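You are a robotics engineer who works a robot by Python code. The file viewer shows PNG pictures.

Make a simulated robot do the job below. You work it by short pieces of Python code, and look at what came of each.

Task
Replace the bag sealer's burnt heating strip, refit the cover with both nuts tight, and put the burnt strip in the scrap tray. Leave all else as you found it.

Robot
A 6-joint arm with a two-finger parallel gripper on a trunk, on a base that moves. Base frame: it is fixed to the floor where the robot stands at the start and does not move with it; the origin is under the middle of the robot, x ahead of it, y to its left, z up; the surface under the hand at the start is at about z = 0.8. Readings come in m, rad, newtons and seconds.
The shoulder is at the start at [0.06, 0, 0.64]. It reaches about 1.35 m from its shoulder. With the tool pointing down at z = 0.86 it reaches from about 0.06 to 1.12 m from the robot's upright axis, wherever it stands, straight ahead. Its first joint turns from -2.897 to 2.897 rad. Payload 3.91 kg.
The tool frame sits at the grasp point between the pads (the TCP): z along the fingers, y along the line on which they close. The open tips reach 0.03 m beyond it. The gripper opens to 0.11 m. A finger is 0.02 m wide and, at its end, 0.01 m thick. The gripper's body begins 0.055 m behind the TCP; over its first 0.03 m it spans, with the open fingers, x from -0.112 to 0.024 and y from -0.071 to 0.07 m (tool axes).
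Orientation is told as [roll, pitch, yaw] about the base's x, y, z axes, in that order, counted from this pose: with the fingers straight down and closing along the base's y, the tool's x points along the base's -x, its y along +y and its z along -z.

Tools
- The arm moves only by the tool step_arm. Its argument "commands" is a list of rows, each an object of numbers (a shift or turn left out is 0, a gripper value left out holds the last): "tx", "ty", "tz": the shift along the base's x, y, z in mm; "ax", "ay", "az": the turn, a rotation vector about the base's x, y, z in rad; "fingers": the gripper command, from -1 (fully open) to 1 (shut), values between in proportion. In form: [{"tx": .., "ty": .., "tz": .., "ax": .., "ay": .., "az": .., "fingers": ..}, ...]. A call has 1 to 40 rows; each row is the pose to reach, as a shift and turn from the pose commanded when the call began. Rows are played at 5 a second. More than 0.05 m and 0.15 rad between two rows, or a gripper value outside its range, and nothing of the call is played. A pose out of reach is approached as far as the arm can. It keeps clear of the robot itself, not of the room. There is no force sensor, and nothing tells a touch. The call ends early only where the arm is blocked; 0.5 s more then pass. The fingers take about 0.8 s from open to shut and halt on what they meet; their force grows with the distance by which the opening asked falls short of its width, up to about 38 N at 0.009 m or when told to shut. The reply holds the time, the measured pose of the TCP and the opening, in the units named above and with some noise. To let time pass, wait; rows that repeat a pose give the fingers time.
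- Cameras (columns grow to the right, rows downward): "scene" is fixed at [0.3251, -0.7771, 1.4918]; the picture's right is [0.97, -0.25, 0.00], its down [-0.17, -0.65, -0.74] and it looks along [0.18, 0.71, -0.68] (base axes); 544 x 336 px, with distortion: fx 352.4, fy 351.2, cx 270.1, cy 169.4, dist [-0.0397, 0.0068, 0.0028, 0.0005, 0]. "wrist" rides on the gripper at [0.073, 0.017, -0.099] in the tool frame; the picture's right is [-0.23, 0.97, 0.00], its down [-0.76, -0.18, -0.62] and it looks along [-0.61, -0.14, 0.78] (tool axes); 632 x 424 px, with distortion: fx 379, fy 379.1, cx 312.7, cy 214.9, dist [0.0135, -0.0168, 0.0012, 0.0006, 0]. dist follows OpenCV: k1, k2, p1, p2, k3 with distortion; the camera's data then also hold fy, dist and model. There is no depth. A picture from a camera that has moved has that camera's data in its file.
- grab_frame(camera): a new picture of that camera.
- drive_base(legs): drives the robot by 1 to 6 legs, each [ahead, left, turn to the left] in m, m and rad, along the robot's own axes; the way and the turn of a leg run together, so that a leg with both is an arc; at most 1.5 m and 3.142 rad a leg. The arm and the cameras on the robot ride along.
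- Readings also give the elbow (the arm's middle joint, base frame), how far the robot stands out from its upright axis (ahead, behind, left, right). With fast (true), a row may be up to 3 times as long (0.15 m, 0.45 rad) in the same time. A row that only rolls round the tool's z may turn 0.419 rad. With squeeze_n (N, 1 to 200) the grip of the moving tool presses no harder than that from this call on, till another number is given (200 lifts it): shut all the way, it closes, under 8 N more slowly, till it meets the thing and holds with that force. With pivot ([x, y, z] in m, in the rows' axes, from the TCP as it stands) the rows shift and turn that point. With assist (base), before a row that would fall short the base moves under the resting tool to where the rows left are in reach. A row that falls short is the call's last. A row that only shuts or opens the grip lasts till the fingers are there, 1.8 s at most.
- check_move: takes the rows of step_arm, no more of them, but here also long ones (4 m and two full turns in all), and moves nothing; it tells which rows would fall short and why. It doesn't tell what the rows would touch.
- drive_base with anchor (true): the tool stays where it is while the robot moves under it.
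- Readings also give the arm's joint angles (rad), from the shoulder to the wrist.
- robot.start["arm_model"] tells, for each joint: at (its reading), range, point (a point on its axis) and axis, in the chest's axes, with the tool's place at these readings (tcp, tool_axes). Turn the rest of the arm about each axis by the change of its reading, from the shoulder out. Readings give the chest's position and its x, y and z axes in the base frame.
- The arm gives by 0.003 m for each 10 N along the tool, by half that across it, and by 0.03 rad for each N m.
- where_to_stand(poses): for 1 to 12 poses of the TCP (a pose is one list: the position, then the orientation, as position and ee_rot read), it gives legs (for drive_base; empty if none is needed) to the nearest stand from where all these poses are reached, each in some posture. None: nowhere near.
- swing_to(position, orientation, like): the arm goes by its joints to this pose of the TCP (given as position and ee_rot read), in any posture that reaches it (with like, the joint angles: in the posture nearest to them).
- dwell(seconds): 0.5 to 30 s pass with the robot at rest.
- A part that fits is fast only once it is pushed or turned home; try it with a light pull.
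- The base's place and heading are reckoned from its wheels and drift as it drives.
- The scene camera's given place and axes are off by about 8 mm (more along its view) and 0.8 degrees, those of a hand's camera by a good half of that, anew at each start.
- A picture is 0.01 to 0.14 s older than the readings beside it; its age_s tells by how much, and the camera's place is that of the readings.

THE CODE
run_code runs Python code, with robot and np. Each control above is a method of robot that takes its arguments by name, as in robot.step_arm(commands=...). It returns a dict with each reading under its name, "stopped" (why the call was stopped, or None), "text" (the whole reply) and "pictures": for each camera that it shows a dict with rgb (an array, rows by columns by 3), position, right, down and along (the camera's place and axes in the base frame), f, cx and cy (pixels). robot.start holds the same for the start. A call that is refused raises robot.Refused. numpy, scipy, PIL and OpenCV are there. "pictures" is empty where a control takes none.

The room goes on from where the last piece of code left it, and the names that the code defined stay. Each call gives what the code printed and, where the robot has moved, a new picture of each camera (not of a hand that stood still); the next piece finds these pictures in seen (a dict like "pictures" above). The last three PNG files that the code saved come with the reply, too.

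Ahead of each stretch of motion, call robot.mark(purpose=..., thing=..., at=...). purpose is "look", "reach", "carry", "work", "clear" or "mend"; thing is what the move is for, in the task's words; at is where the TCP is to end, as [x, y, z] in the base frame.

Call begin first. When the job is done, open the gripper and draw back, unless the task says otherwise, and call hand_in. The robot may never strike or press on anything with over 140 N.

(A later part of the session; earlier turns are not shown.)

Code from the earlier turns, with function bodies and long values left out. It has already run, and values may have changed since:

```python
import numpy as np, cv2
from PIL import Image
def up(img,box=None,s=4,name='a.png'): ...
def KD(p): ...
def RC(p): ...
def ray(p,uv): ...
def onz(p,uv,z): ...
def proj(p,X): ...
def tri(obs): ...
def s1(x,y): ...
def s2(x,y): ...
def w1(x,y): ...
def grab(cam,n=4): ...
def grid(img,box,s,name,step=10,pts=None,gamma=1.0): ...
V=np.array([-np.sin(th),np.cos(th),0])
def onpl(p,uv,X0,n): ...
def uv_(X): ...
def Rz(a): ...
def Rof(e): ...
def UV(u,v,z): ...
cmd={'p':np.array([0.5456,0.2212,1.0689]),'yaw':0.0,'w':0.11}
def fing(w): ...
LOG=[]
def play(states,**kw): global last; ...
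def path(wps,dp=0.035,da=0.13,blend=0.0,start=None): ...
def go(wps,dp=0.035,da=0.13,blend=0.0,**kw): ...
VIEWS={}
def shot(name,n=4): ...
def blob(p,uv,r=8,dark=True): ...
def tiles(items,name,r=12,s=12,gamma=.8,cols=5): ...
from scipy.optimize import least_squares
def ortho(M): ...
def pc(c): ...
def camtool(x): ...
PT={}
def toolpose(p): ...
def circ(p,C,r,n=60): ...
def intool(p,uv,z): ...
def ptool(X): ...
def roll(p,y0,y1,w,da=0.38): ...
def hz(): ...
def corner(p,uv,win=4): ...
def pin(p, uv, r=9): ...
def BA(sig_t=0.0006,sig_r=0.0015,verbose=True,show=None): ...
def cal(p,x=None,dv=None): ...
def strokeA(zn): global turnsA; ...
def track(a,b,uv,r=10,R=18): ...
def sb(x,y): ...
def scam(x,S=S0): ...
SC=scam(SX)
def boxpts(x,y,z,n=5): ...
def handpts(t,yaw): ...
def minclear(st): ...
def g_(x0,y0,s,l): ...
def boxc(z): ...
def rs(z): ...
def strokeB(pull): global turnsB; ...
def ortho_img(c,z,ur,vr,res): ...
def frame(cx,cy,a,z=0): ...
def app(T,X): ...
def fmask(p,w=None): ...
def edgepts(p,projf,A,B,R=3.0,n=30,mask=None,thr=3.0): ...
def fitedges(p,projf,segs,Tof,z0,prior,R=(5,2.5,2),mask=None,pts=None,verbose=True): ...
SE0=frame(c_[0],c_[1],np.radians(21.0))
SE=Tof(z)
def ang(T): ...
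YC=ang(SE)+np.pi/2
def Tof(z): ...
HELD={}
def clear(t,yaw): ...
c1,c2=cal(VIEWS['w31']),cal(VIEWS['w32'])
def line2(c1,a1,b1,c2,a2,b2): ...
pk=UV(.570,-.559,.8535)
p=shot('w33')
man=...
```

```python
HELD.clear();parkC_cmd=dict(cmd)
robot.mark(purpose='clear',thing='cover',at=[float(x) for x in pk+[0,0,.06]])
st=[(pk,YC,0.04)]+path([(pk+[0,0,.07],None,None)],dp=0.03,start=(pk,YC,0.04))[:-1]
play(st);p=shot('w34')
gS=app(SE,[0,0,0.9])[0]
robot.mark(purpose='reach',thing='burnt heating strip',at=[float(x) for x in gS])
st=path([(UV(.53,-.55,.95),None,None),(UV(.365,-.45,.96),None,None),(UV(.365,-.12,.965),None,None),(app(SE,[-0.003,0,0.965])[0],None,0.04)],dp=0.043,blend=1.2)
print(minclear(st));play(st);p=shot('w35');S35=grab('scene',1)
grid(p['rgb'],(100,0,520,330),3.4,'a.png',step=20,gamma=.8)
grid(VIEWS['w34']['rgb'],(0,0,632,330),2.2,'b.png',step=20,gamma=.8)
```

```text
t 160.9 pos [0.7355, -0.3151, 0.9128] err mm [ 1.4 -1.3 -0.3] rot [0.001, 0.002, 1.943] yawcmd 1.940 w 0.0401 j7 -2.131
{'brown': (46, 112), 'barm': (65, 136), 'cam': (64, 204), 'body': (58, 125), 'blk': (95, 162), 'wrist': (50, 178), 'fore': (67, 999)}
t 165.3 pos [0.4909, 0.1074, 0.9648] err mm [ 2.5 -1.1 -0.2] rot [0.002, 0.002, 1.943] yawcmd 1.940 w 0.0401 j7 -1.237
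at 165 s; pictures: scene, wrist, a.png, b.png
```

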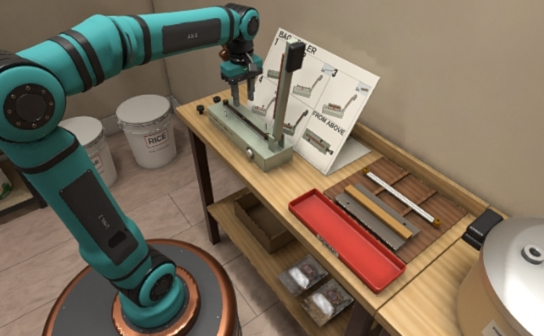

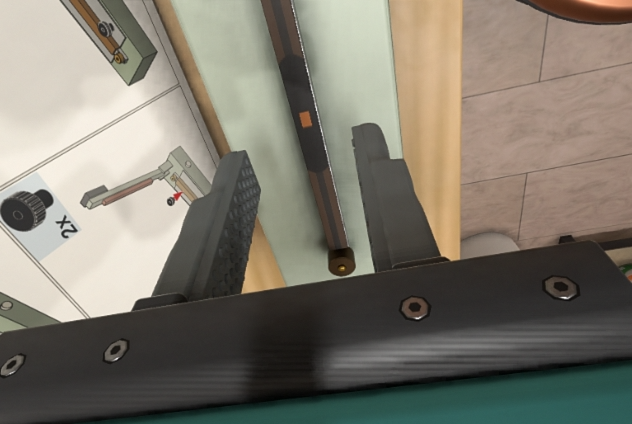

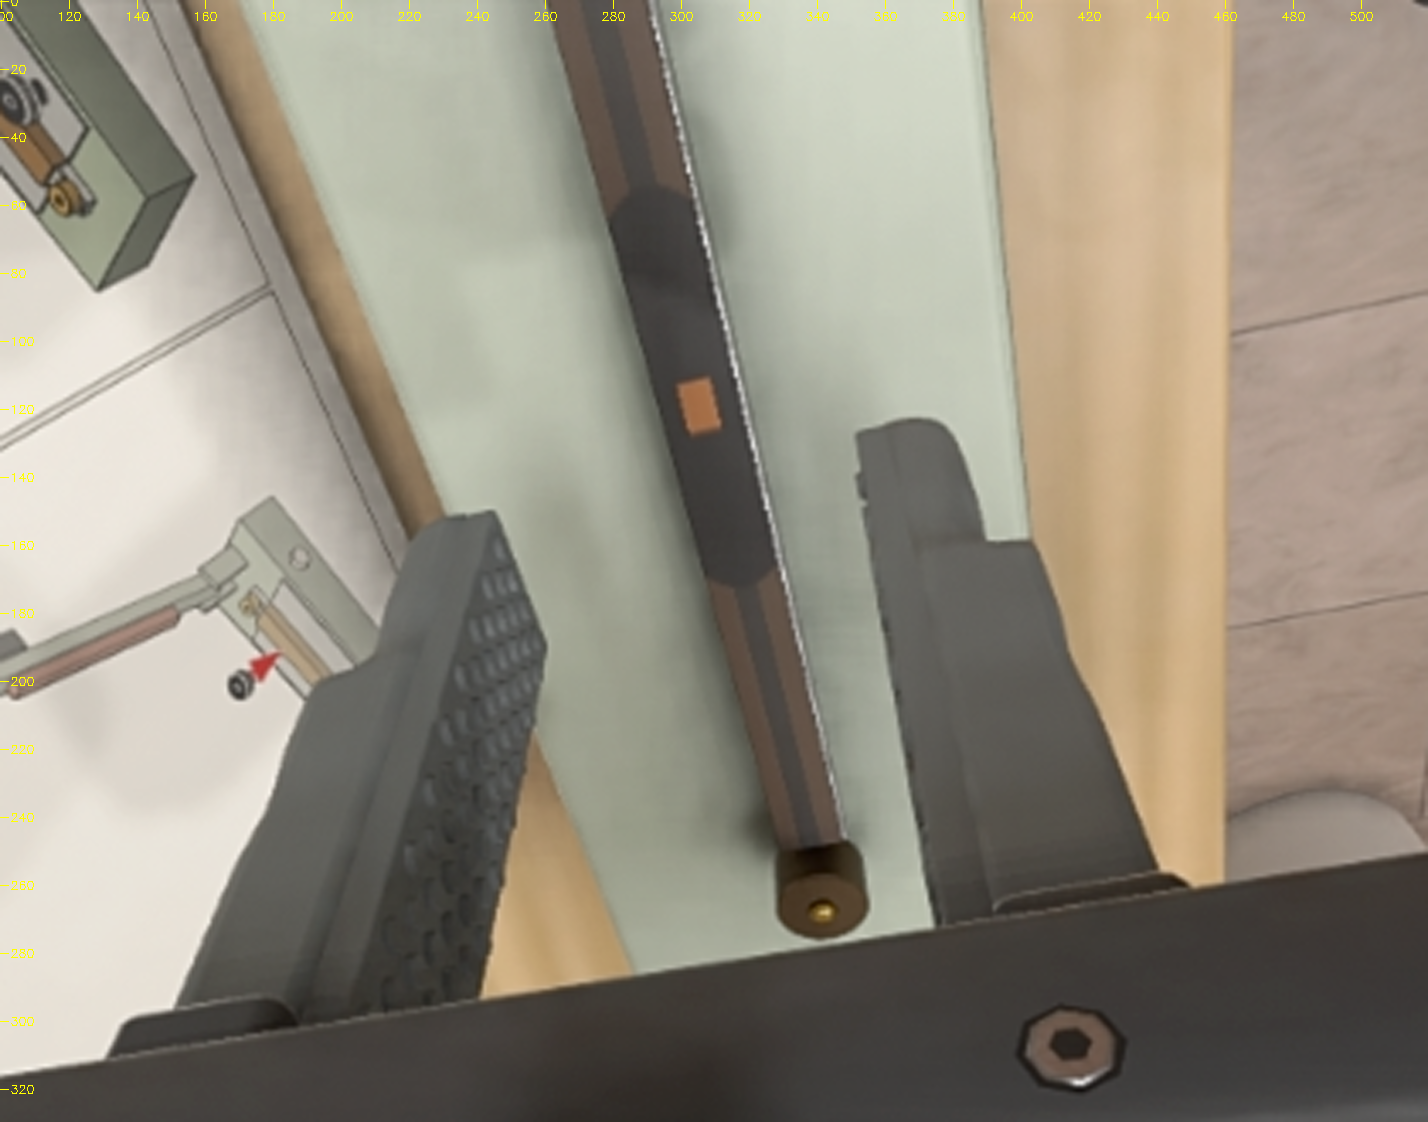

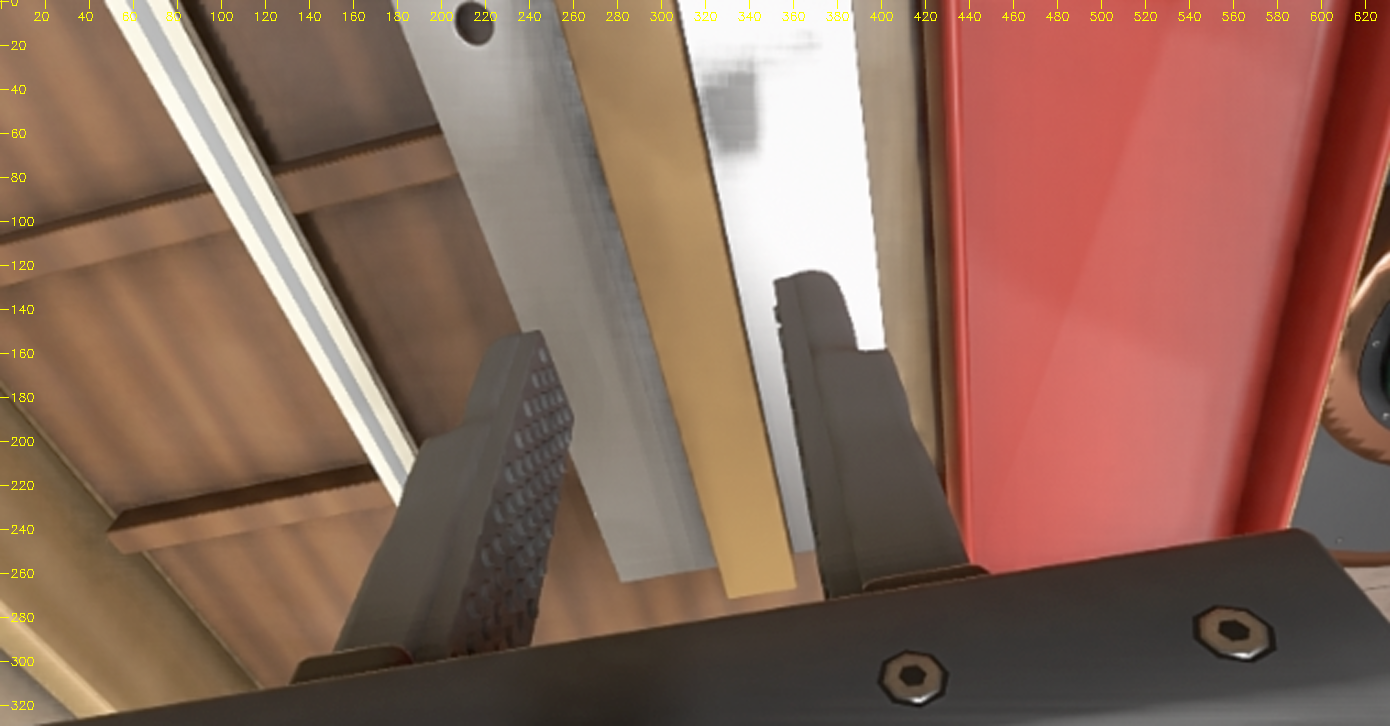

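```python
grid(VIEWS['w16']['rgb'],(380,140,465,220),13,'a.png',gamma=.6)
grid(VIEWS['w4']['rgb'],(130,15,230,100),12,'b.png',gamma=.55)
grid(VIEWS['w15']['rgb'],(120,90,210,175),12,'c.png',gamma=.55)
```

```text
at 165 s; pictures: a.png, b.png, c.png
```

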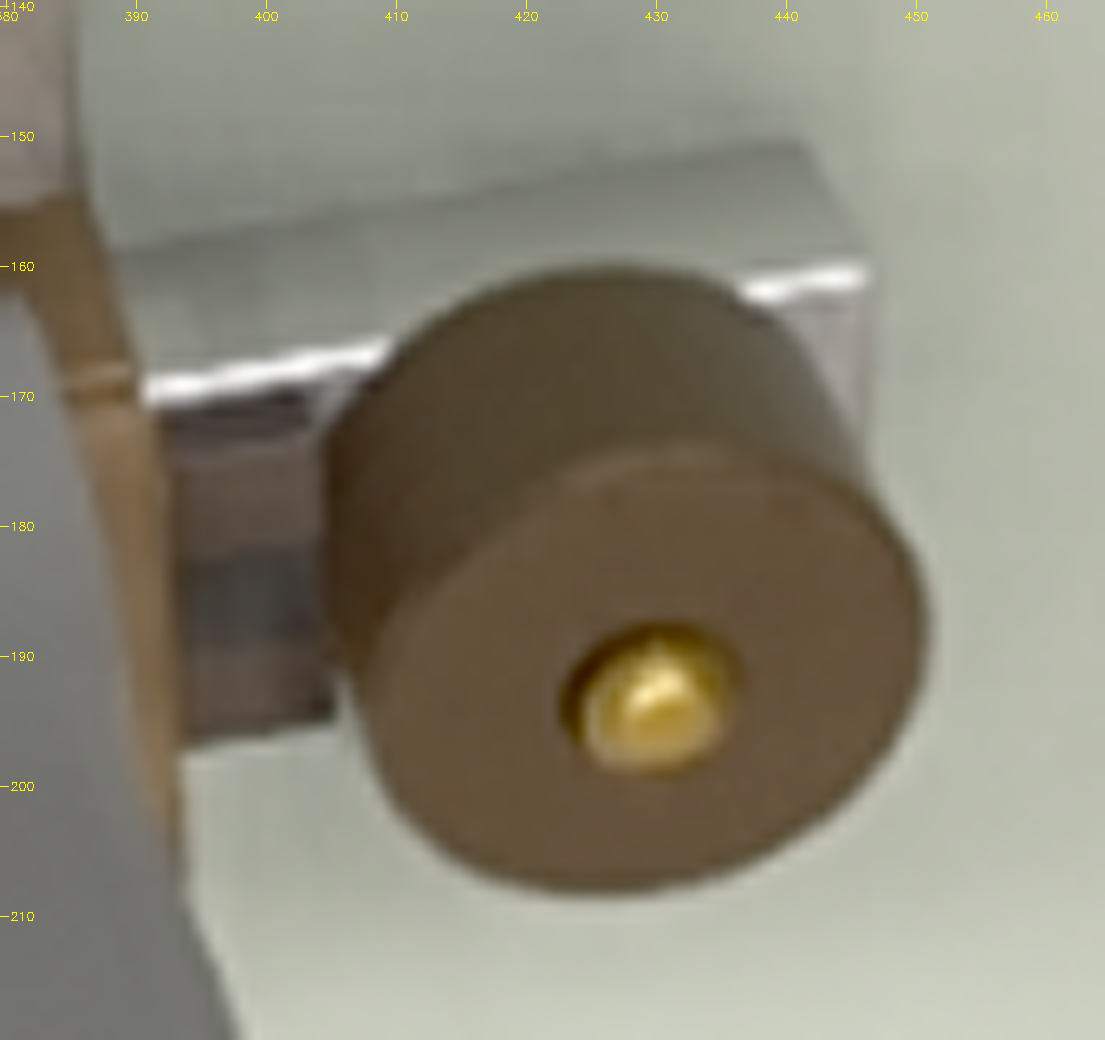

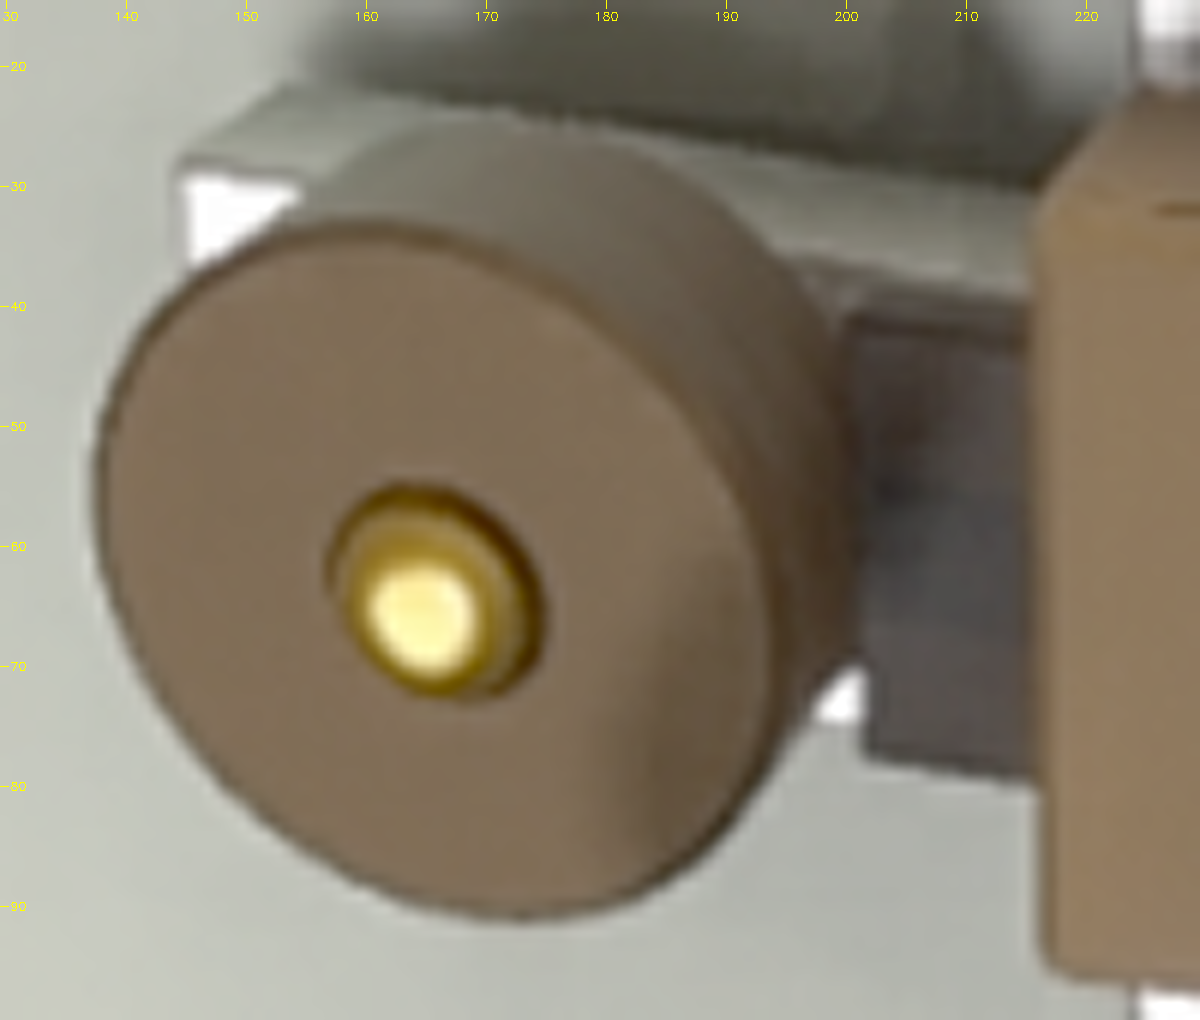

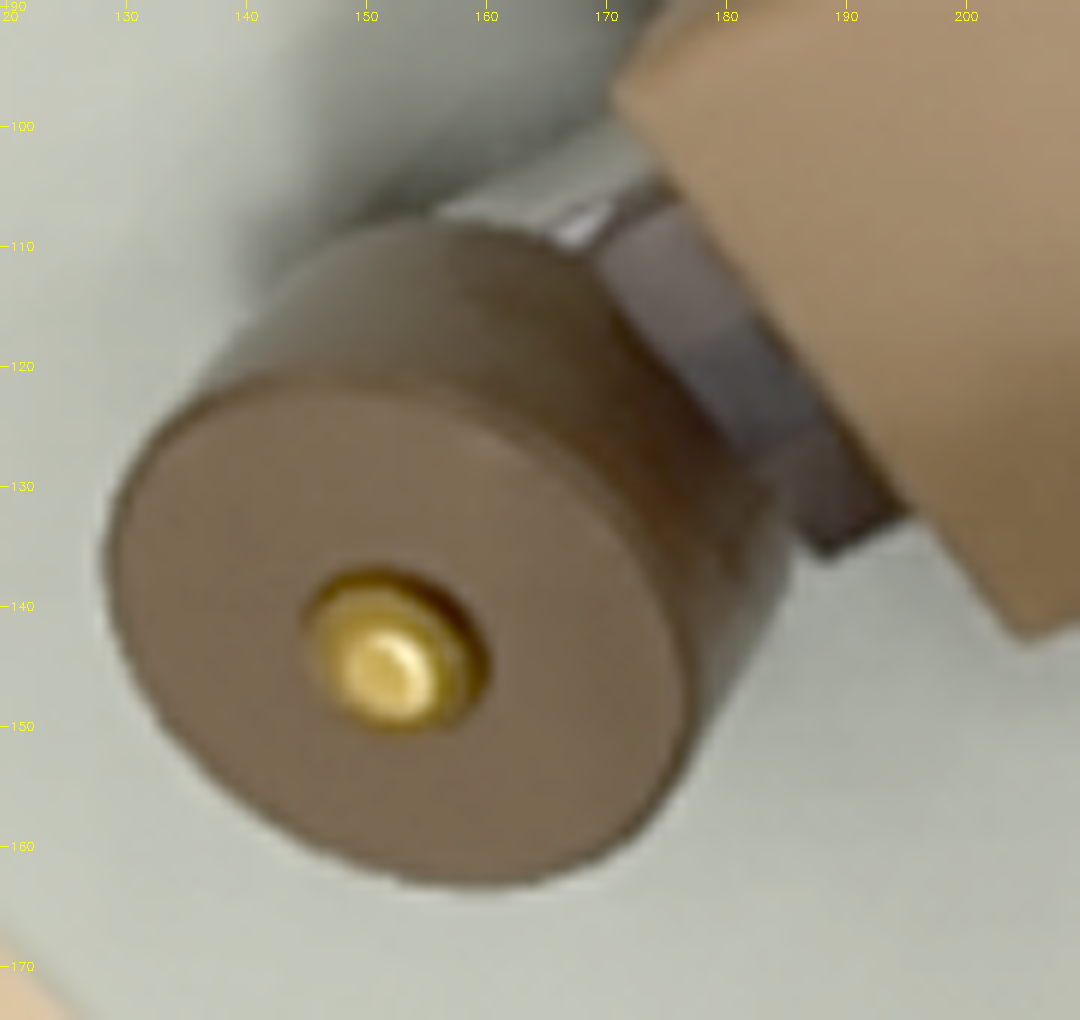

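```python
iS0=np.linalg.inv(SE0)
def ray2(k,uv):
    o,d=ray(cal(VIEWS[k]),uv);o=app(iS0,o)[0];d=iS0[:3,:3]@d;return o[[0,2]],d[[0,2]]
def x2(a,b,mirror=False):
    o1,d1=ray2(*a);o2,d2=ray2(*b)
    if mirror:o2=o2*[-1,1];d2=d2*[-1,1]
    s=np.linalg.solve(np.c_[d1,-d2],o2-o1);return o1+s[0]*d1
print('strip top front',x2(('w16',(398,173.8)),('w4',(208,78.6))))
print('strip top back',x2(('w16',(398,196.2)),('w4',(208,42.5))))
for nm,k,uv in[('bed bot f','w16',(398,157.7)),('bed top f','w16',(398,168.3)),('strip bot f','w16',(398,170)),('bed bot b','w4',(208,29.3)),('bed top b','w4',(208,38)),('strip bot b','w4',(208,40.3)),('bed top far','w4',(199,74.7))]:
    o,d=ray2(k,uv);sg=-1 if nm[-1] in'fr' else 1
    print(nm,[round(float(o[1]+d[1]*(sg*w-o[0])/d[0]),4) for w in(.006,.0065,.007,.0075)])
print('bed corner',app(iS0,tri([(cal(VIEWS['w16']),(446.3,160.3)),(cal(VIEWS['w6']),(409.5,222.5))])[0]))
def circ2(c,C,r,n=40):
    a=np.linspace(0,2*np.pi,n);return proj(c,np.array(C)+np.c_[r*np.cos(a),r*np.sin(a),0*a])
for k,box,nm in[('w16',(380,140,465,220),'a.png'),('w4',(130,15,230,100),'b.png')]:
    c=cal(VIEWS[k]);C=np.r_[PT['pA'][:2],0]
    grid(VIEWS[k]['rgb'],box,9,nm,gamma=.6,pts=np.vstack([circ2(c,C+[0,0,.8805],.009),circ2(c,C+[0,0,.868],.009),circ2(c,C+[0,0,.8805],.0028,16)]))
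```

```text
strip top front [-0.0063  0.8724]
strip top back [0.0061 0.8725]
bed bot f [0.8581, 0.8589, 0.8597, 0.8606]
bed top f [0.8674, 0.8682, 0.8689, 0.8697]
strip bot f [0.8688, 0.8696, 0.8704, 0.8711]
bed bot b [0.8549, 0.8569, 0.8589, 0.861]
bed top b [0.8665, 0.8684, 0.8703, 0.8722]
strip bot b [0.8694, 0.8712, 0.8731, 0.8749]
bed top far [0.8705, 0.8692, 0.8678, 0.8664]
bed corner [[-0.0075  0.1248  0.8697]]
at 165 s; pictures: a.png, b.png
```

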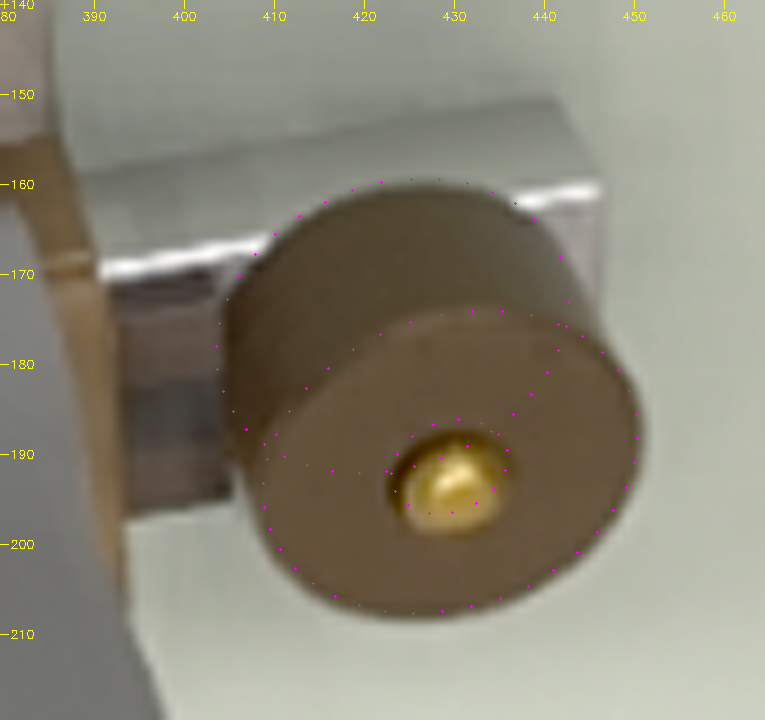

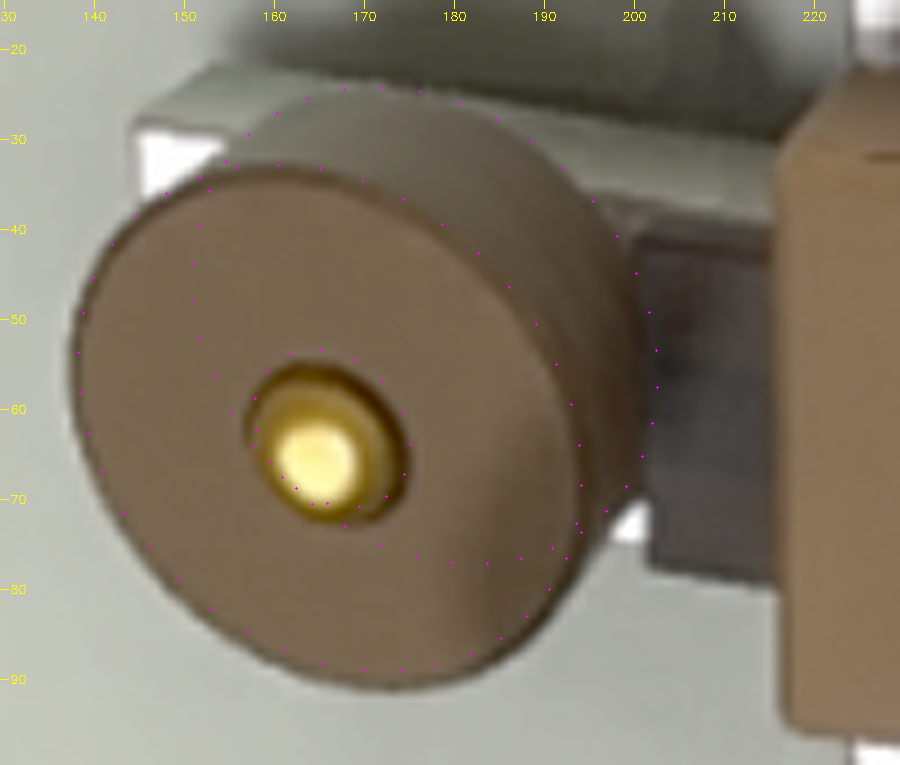

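```python
sw,zs=.0061,.8725
STR={'sf':((-sw,-.105,zs),(-sw,.105,zs)),'sb':((sw,-.105,zs),(sw,.105,zs))}
p=VIEWS['w35'];c=cal(p)
print('pinA',app(np.linalg.inv(SE),onz(c,pin(p,(341.3,267),6),.8822)),'tool',app(np.linalg.inv(SE),toolpose(p)[0]))
for uv in[(262.5,8),(328,245),(298.5,112.5),(308,110.3),(311.3,125.5),(302.5,127.3)]:print(app(np.linalg.inv(SE),onz(c,uv,zs)))
OFF=np.array([-0.0008,0.0008,0.0])
gS=app(SE,[0,0,0.9001])[0]+OFF
play(path([(gS+[0,0,.009],None,0.026)],dp=0.022));p=shot('w36');c=cal(p)
grid(p['rgb'],(100,0,520,330),3.4,'a.png',step=20,gamma=.7)
```

```text
pinA [[0.0011 0.1148 0.8822]] tool [[-0.0016 -0.0016  0.9654]]
[[ 0.0072 -0.048   0.8725]]
[[0.0074 0.1009 0.8725]]
[[0.0035 0.0038 0.8725]]
[[-0.0017  0.0038  0.8725]]
[[-0.0015  0.0126  0.8725]]
[[0.0035 0.0125 0.8725]]
t 167.1 pos [0.491, 0.1095, 0.9094] err mm [ 0.6 -0.8  0.3] rot [0.003, -0.004, 1.942] yawcmd 1.940 w 0.0257 j7 -1.239
at 167 s; pictures: scene, wrist, a.png
```

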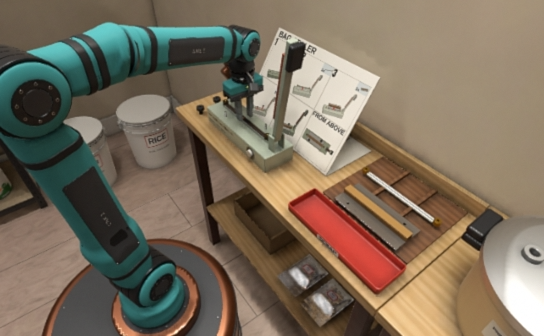

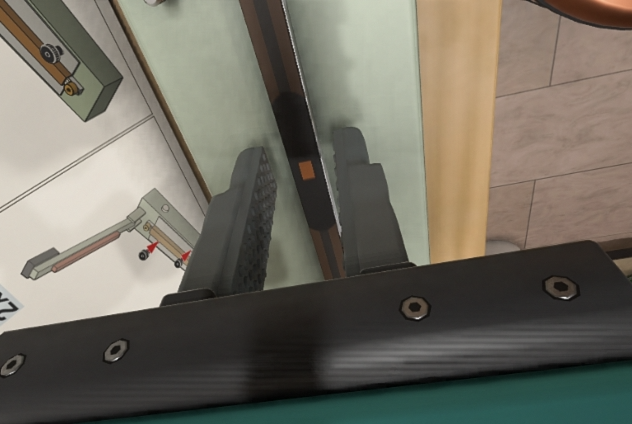

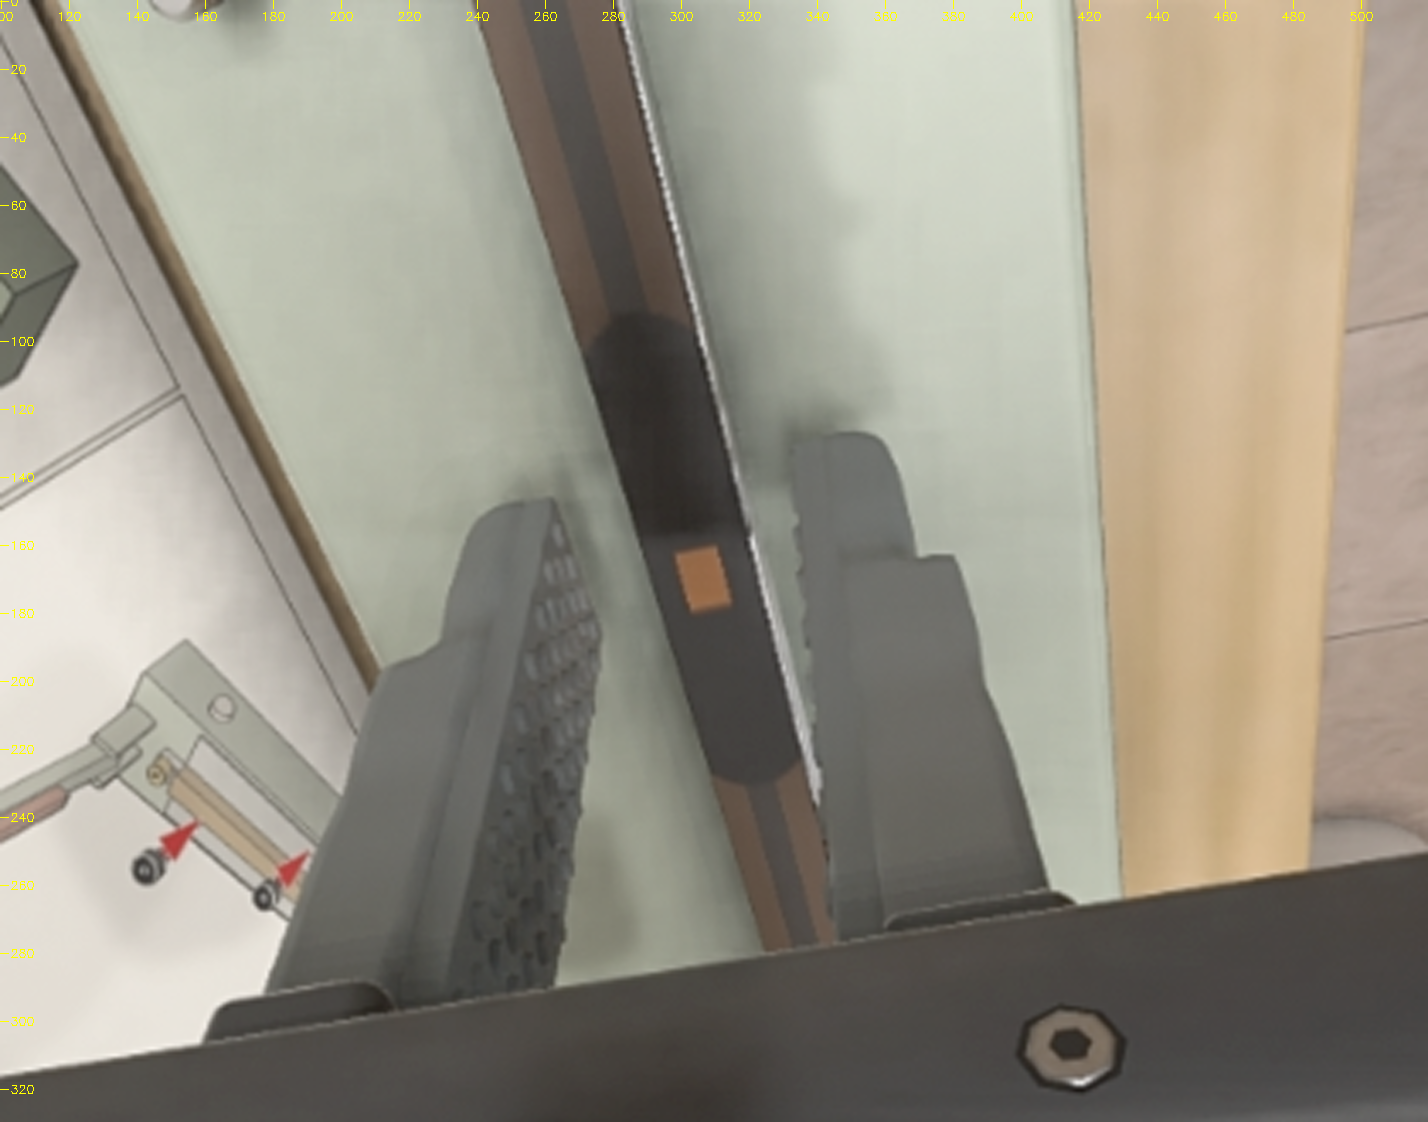

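```python
iS=np.linalg.inv(SE)
def edge_u(k,x,z,yr=(-.05,.05),R=4,T=None):
    p=VIEWS[k];c=cal(p);T=SE if T is None else T;A,B=app(T,[(x,yr[0],z),(x,yr[1],z)])
    E=edgepts(p,lambda X:proj(c,X),A,B,R,50,fmask(p))
    X=app(np.linalg.inv(T),[onz(c,q,z) for t,q,n in E])
    s=least_squares(lambda w:(w[0]+w[1]*X[:,1]-X[:,0])/.0001,[x,0],loss='soft_l1');return s.x,len(E)
for k in['w27','w28','w29','w35','w36']:
    f,n1=edge_u(k,-.0515,.857,(-.06,.1));b,n2=edge_u(k,.0515,.857,(-.06,.1),3)
    s=edge_u(k,.0061,.8725,(-.06,.1))[0] if k>'w30' else edge_u(k,.0108,.8758,(-.06,.1))[0]
    print(k,'front',f,n1,'back',b,n2,'width %.4f mid %.4f'%(b[0]-f[0],(b[0]+f[0])/2),'strip/ridge',s,'tool',app(iS,toolpose(VIEWS[k])[0])[0],'cmd',app(iS,VIEWS[k]['cmd']['p'])[0])
o35=np.mean([(298.5,112.5),(308,110.3),(311.3,125.5),(302.5,127.3)],0);o36=np.mean([(298,162),(310.3,160),(314.5,177.3),(302.5,179.5)],0)
print(app(iS,tri([(cal(VIEWS['w35']),o35),(cal(VIEWS['w36']),o36)])[0]),app(iS,onz(cal(VIEWS['w36']),o36,zs)),app(iS,onz(cal(VIEWS['w35']),o35,zs)))
```

```text
w27 front [-0.0511  0.0035] 19 back [0.0514 0.003 ] 29 width 0.1025 mid 0.0002 strip/ridge [ 0.011  -0.0028] tool [-0.0021  0.0199  0.9754] cmd [-0.0021  0.0199  0.975 ]
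w28 front [-0.0513  0.001 ] 25 back [0.0516 0.0024] 15 width 0.1029 mid 0.0001 strip/ridge [0.0107 0.0007] tool [-0.0002 -0.0143  0.8948] cmd [-0.     -0.014   0.8945]
w29 front [-0.051   0.0035] 38 back [0.0519 0.0025] 18 width 0.1029 mid 0.0004 strip/ridge [0.012  0.0009] tool [ 0.001  -0.0146  0.8949] cmd [-0.     -0.014   0.8945]
w35 front [-0.0501  0.0035] 24 back [0.0524 0.0026] 29 width 0.1025 mid 0.0011 strip/ridge [0.0075 0.0057] tool [-0.0016 -0.0016  0.9654] cmd [-0.003 -0.     0.965]
w36 front [-0.0503  0.0028] 41 back [0.0525 0.0035] 22 width 0.1028 mid 0.0011 strip/ridge [0.0074 0.0034] tool [0.0001 0.0002 0.9095] cmd [-0.0005  0.001   0.9091]
[[0.0004 0.0064 0.8766]] [[0.0009 0.0089 0.8725]] [[0.001  0.0081 0.8725]]
at 167 s; pictures: none, as the robot has not moved
```

```python
YS=YC-0.003
gS=app(SE,[0.0005,-0.011,0.8999])[0]
play([(gS+[0,0,.006]+.004*V,YS,0.022),(gS+[0,0,.002],YS,0.02),(gS,YS,0.02),(gS,YS,0.02),(gS,YS,0.0)],squeeze_n=25);p=shot('w37');gS_cmd=dict(cmd)
k='w37';f,n1=edge_u(k,-.0505,.857,(-.07,.1));b,n2=edge_u(k,.0525,.857,(-.07,.1),3);s=edge_u(k,.0072,.8725,(-.07,.1))[0]
print('front',f,n1,'back',b,n2,'width %.4f mid %.4f'%(b[0]-f[0],(b[0]+f[0])/2),'strip',s,'tool',app(iS,toolpose(p)[0])[0])
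grid(p['rgb'],(100,0,520,330),3.4,'a.png',step=20,gamma=.7)
```

```text
t 168.8 pos [0.4965, 0.0995, 0.8996] err mm [ 0.9  0.  -0.3] rot [-0.001, -0.001, 1.936] yawcmd 1.937 w 0.0121 j7 -1.253
front [-0.0503  0.003 ] 38 back [0.0521 0.0034] 24 width 0.1025 mid 0.0009 strip [0.0071 0.0073] tool [ 0.0004 -0.0117  0.8999]
at 169 s; pictures: scene, wrist, a.png
```

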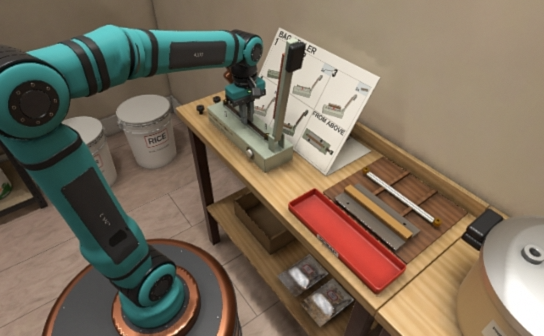

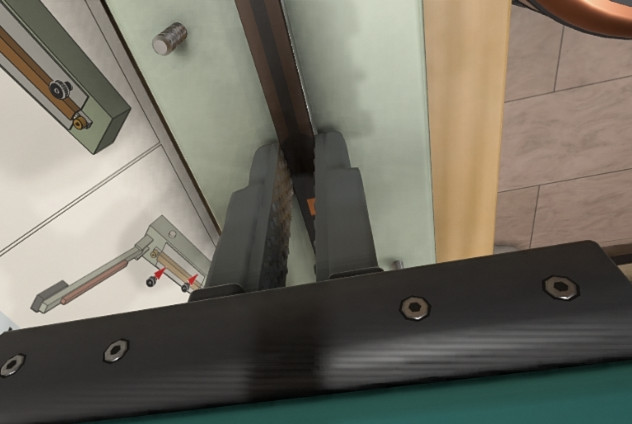

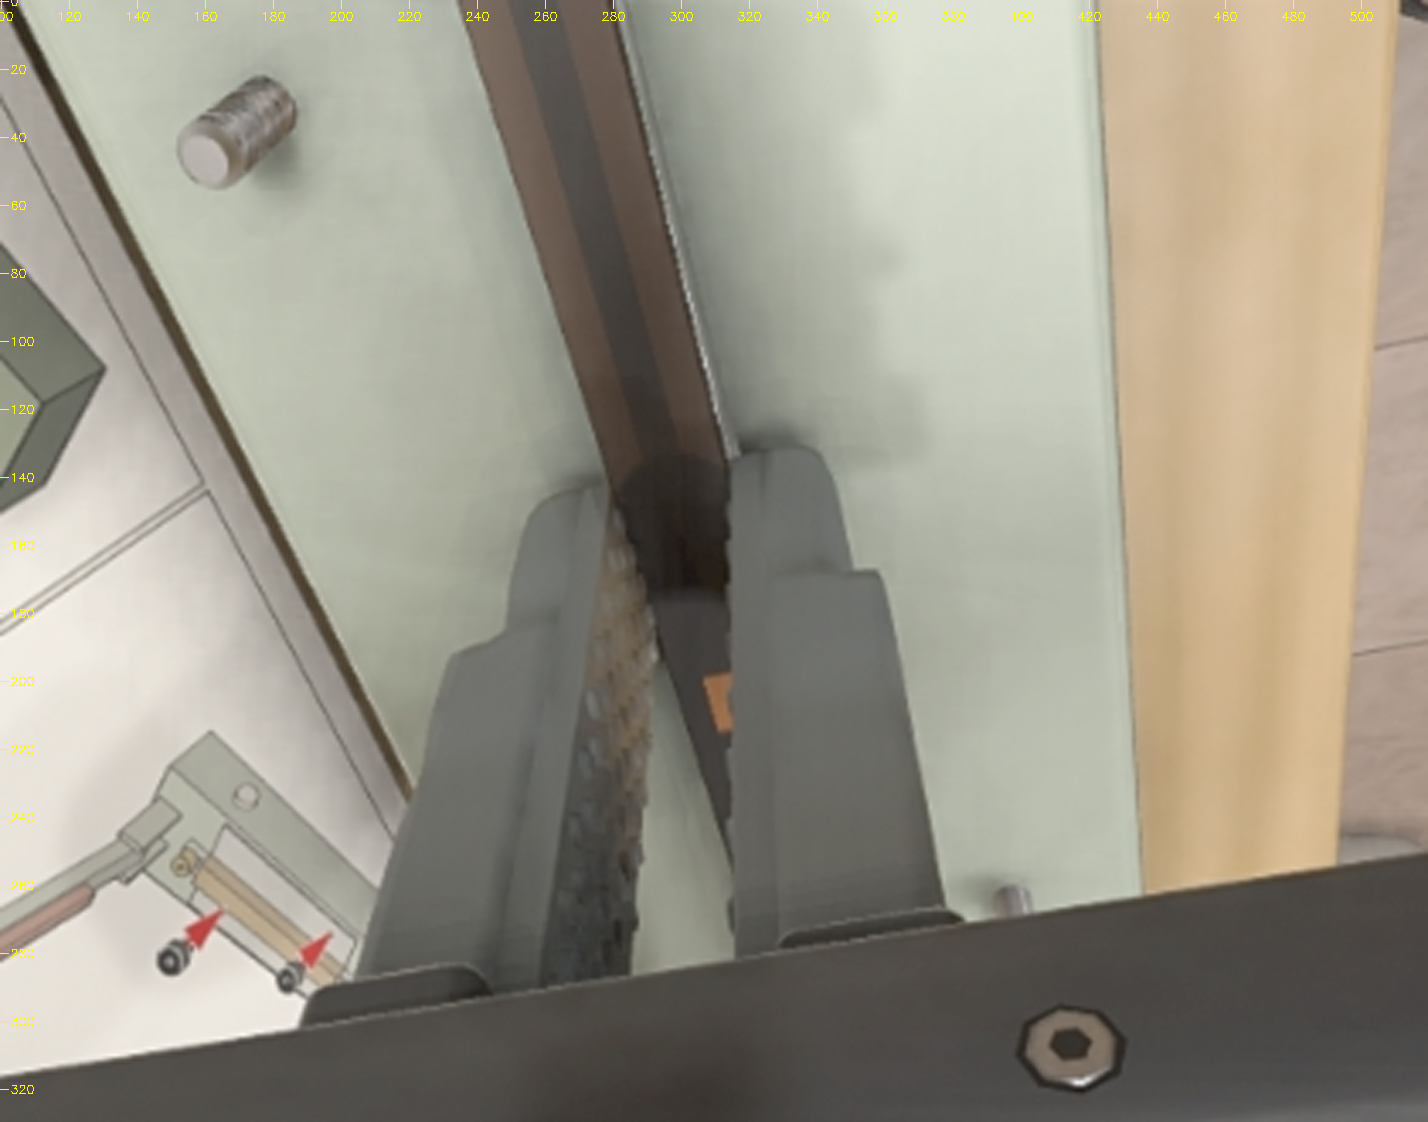

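```python
tray=UV(0.461,-0.553,0.84)
robot.mark(purpose='carry',thing='burnt heating strip',at=[float(x) for x in tray])
r=play([(gS+[0,0,z],YS,0.0) for z in(.001,.003,.005,.007)]);p=shot('w38')
if cmd['p'][2]-toolpose(p)[0][2]<0.003 and r['grip_width']>0.01:
    r=play([(gS+[0,0,z],YS,0.0) for z in(.010,.014,.018,.021)]);p=shot('w39')
Image.fromarray(np.hstack([q['rgb'][:300,100:480] for q in[VIEWS['w38'],p]])).resize((1520,600),Image.LANCZOS).save('a.png')
S39=grab('scene',1);grid(S39['rgb'],(195,70,305,165),10,'b.png',gamma=.8)
```

```text
t 170.0 pos [0.4966, 0.101, 0.9074] err mm [1.  1.5 0.5] rot [0.0, 0.005, 1.939] yawcmd 1.937 w 0.012 j7 -1.257
t 171.2 pos [0.4968, 0.0999, 0.9203] err mm [ 1.2  0.4 -0.6] rot [0.0, 0.001, 1.936] yawcmd 1.937 w 0.012 j7 -1.251
at 171 s; pictures: scene, wrist, a.png, b.png
```

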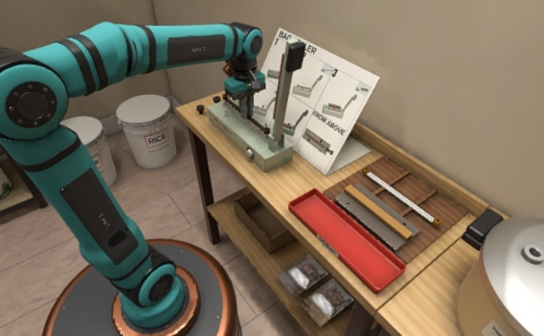

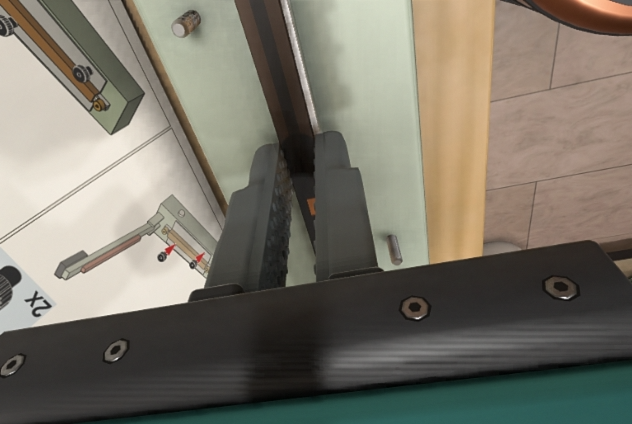

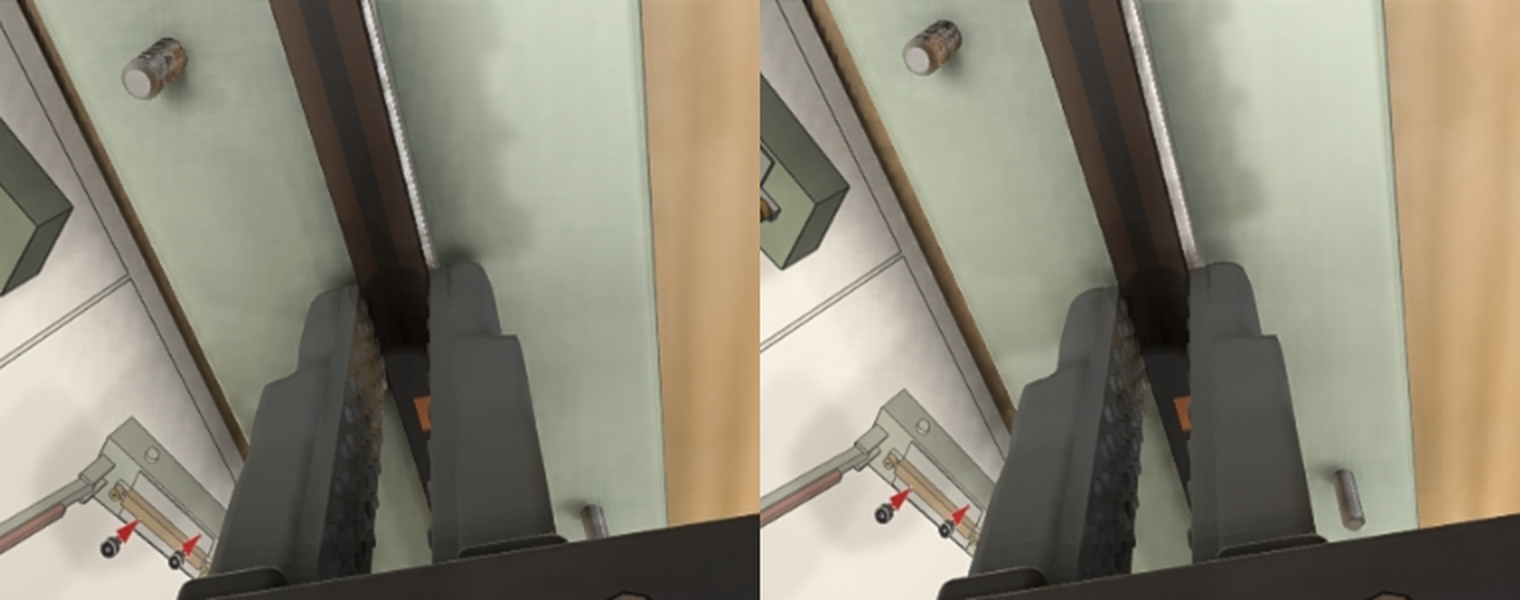

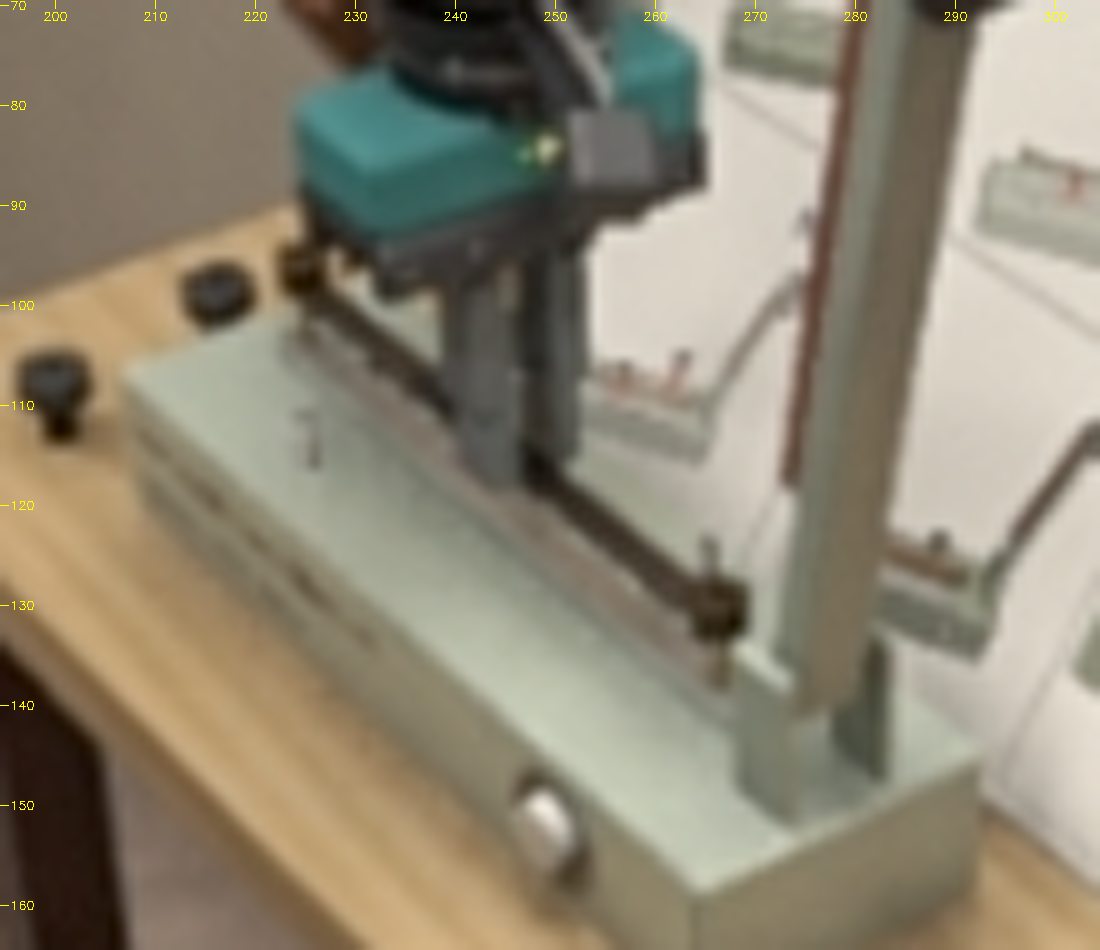

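```python
HELD['strip']=boxpts((-.135,.113),(-.009,.009),(.018,.031),15)
tray=UV(0.460,-0.554,0.835)
st=path([(UV(.495,-.089,.945),None,None),(UV(.365,-.115,.952),None,None),(UV(.365,-.47,.94),None,None),(UV(.46,-.554,.89),None,None),(tray+[0,0,.012],None,None)],dp=0.04,blend=1.1)
st+=[(tray+[0,0,z],YS,0.0) for z in(.006,.002,0)]
print(minclear(st));play(st);p=shot('w40');print(toolpose(p)[0]-cmd['p']);S40=grab('scene',1)
grid(S40['rgb'],(280,140,440,300),7,'b.png',gamma=.8)
```

```text
{'brown': (46, 105), 'barm': (74, 158), 'cam': (52, 193), 'body': (58, 113), 'blk': (95, 150), 'wrist': (50, 166), 'strip': (12, 114), 'fore': (67, 999)}
t 175.9 pos [0.6303, -0.3502, 0.8349] err mm [ 0.5 -1.1 -0.1] rot [-0.001, 0.001, 1.936] yawcmd 1.937 w 0.012 j7 -2.229
[ 0.     -0.0015 -0.0003]
at 176 s; pictures: scene, wrist, b.png
```

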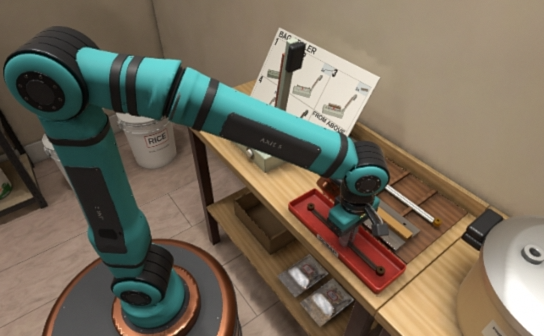

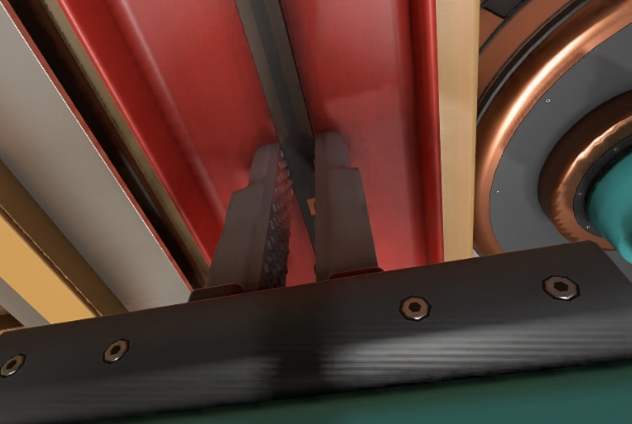

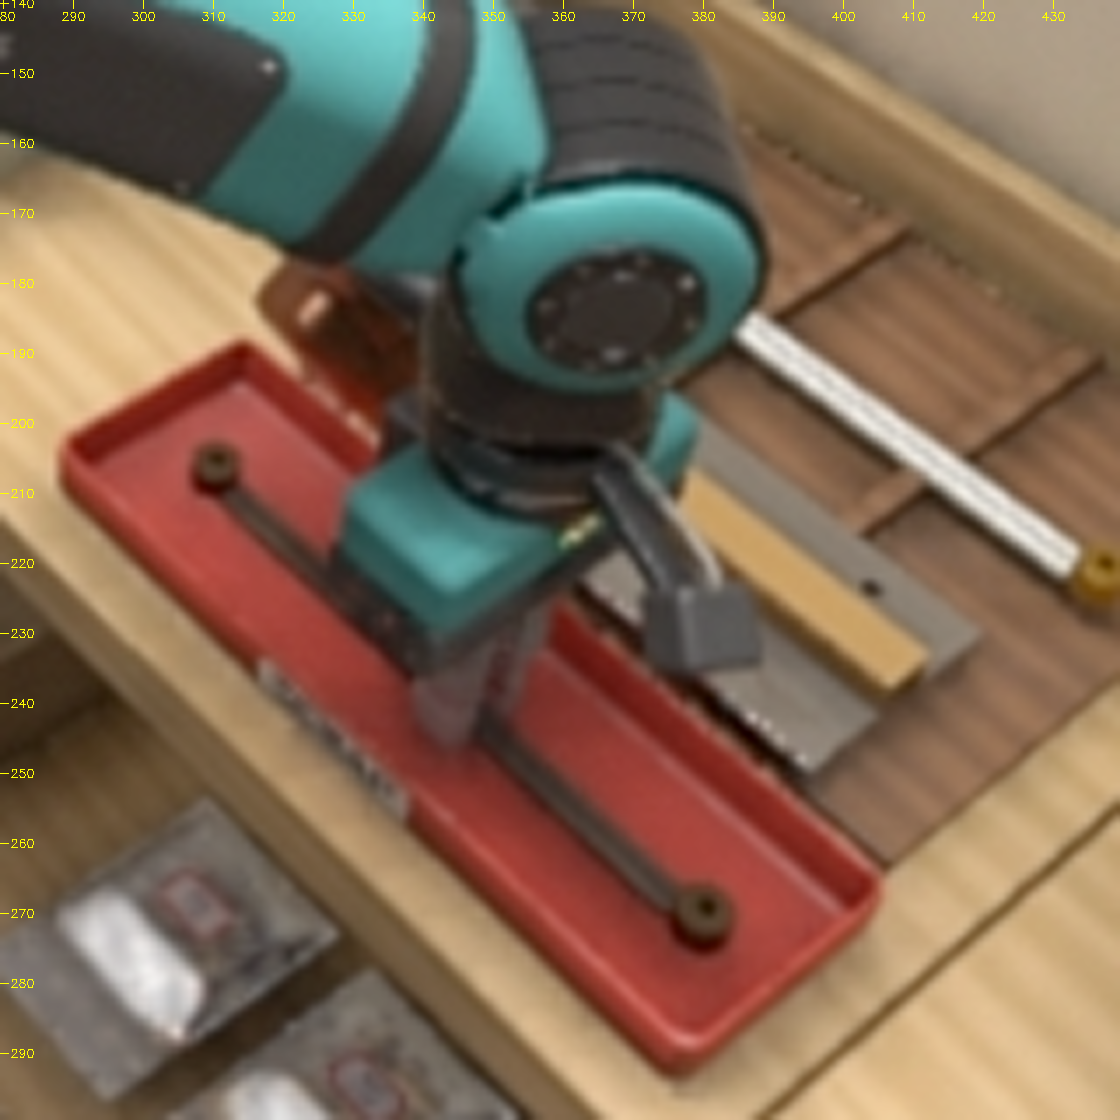

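```python
HELD.clear()
t1=tray-[0,0,.001]
robot.mark(purpose='clear',thing='burnt heating strip',at=[float(x) for x in tray+[0,0,.04]])
play([(t1,YS,0.0),(t1,YS,0.03),(t1+[0,0,.012],YS,0.035),(t1+[0,0,.035],YS,0.04)])
gN=UV(0.6635,-0.560,0.8495)
robot.mark(purpose='reach',thing='new heating strip',at=[float(x) for x in gN])
st=path([(UV(.49,-.553,.91),None,None),(UV(.655,-.535,.915),YC+.004,0.04)],dp=0.04,blend=.8)
print(minclear(st));play(st);p=shot('w41')
grid(p['rgb'],(100,0,520,330),3.4,'a.png',step=20,gamma=.8)
```

```text
t 177.4 pos [0.6306, -0.35, 0.8693] err mm [ 0.8 -0.9  0.3] rot [0.0, -0.001, 1.938] yawcmd 1.937 w 0.0401 j7 -2.229
{'brown': (143, 56), 'barm': (151, 73), 'cam': (317, 242), 'body': (225, 147), 'blk': (211, 128), 'wrist': (179, 131), 'fore': (63, 999)}
t 179.2 pos [0.8053, -0.2607, 0.9159] err mm [ 0.7 -0.2  0.9] rot [0.001, 0.0, 1.941] yawcmd 1.944 w 0.0401 j7 -2.035
at 179 s; pictures: scene, wrist, a.png
```

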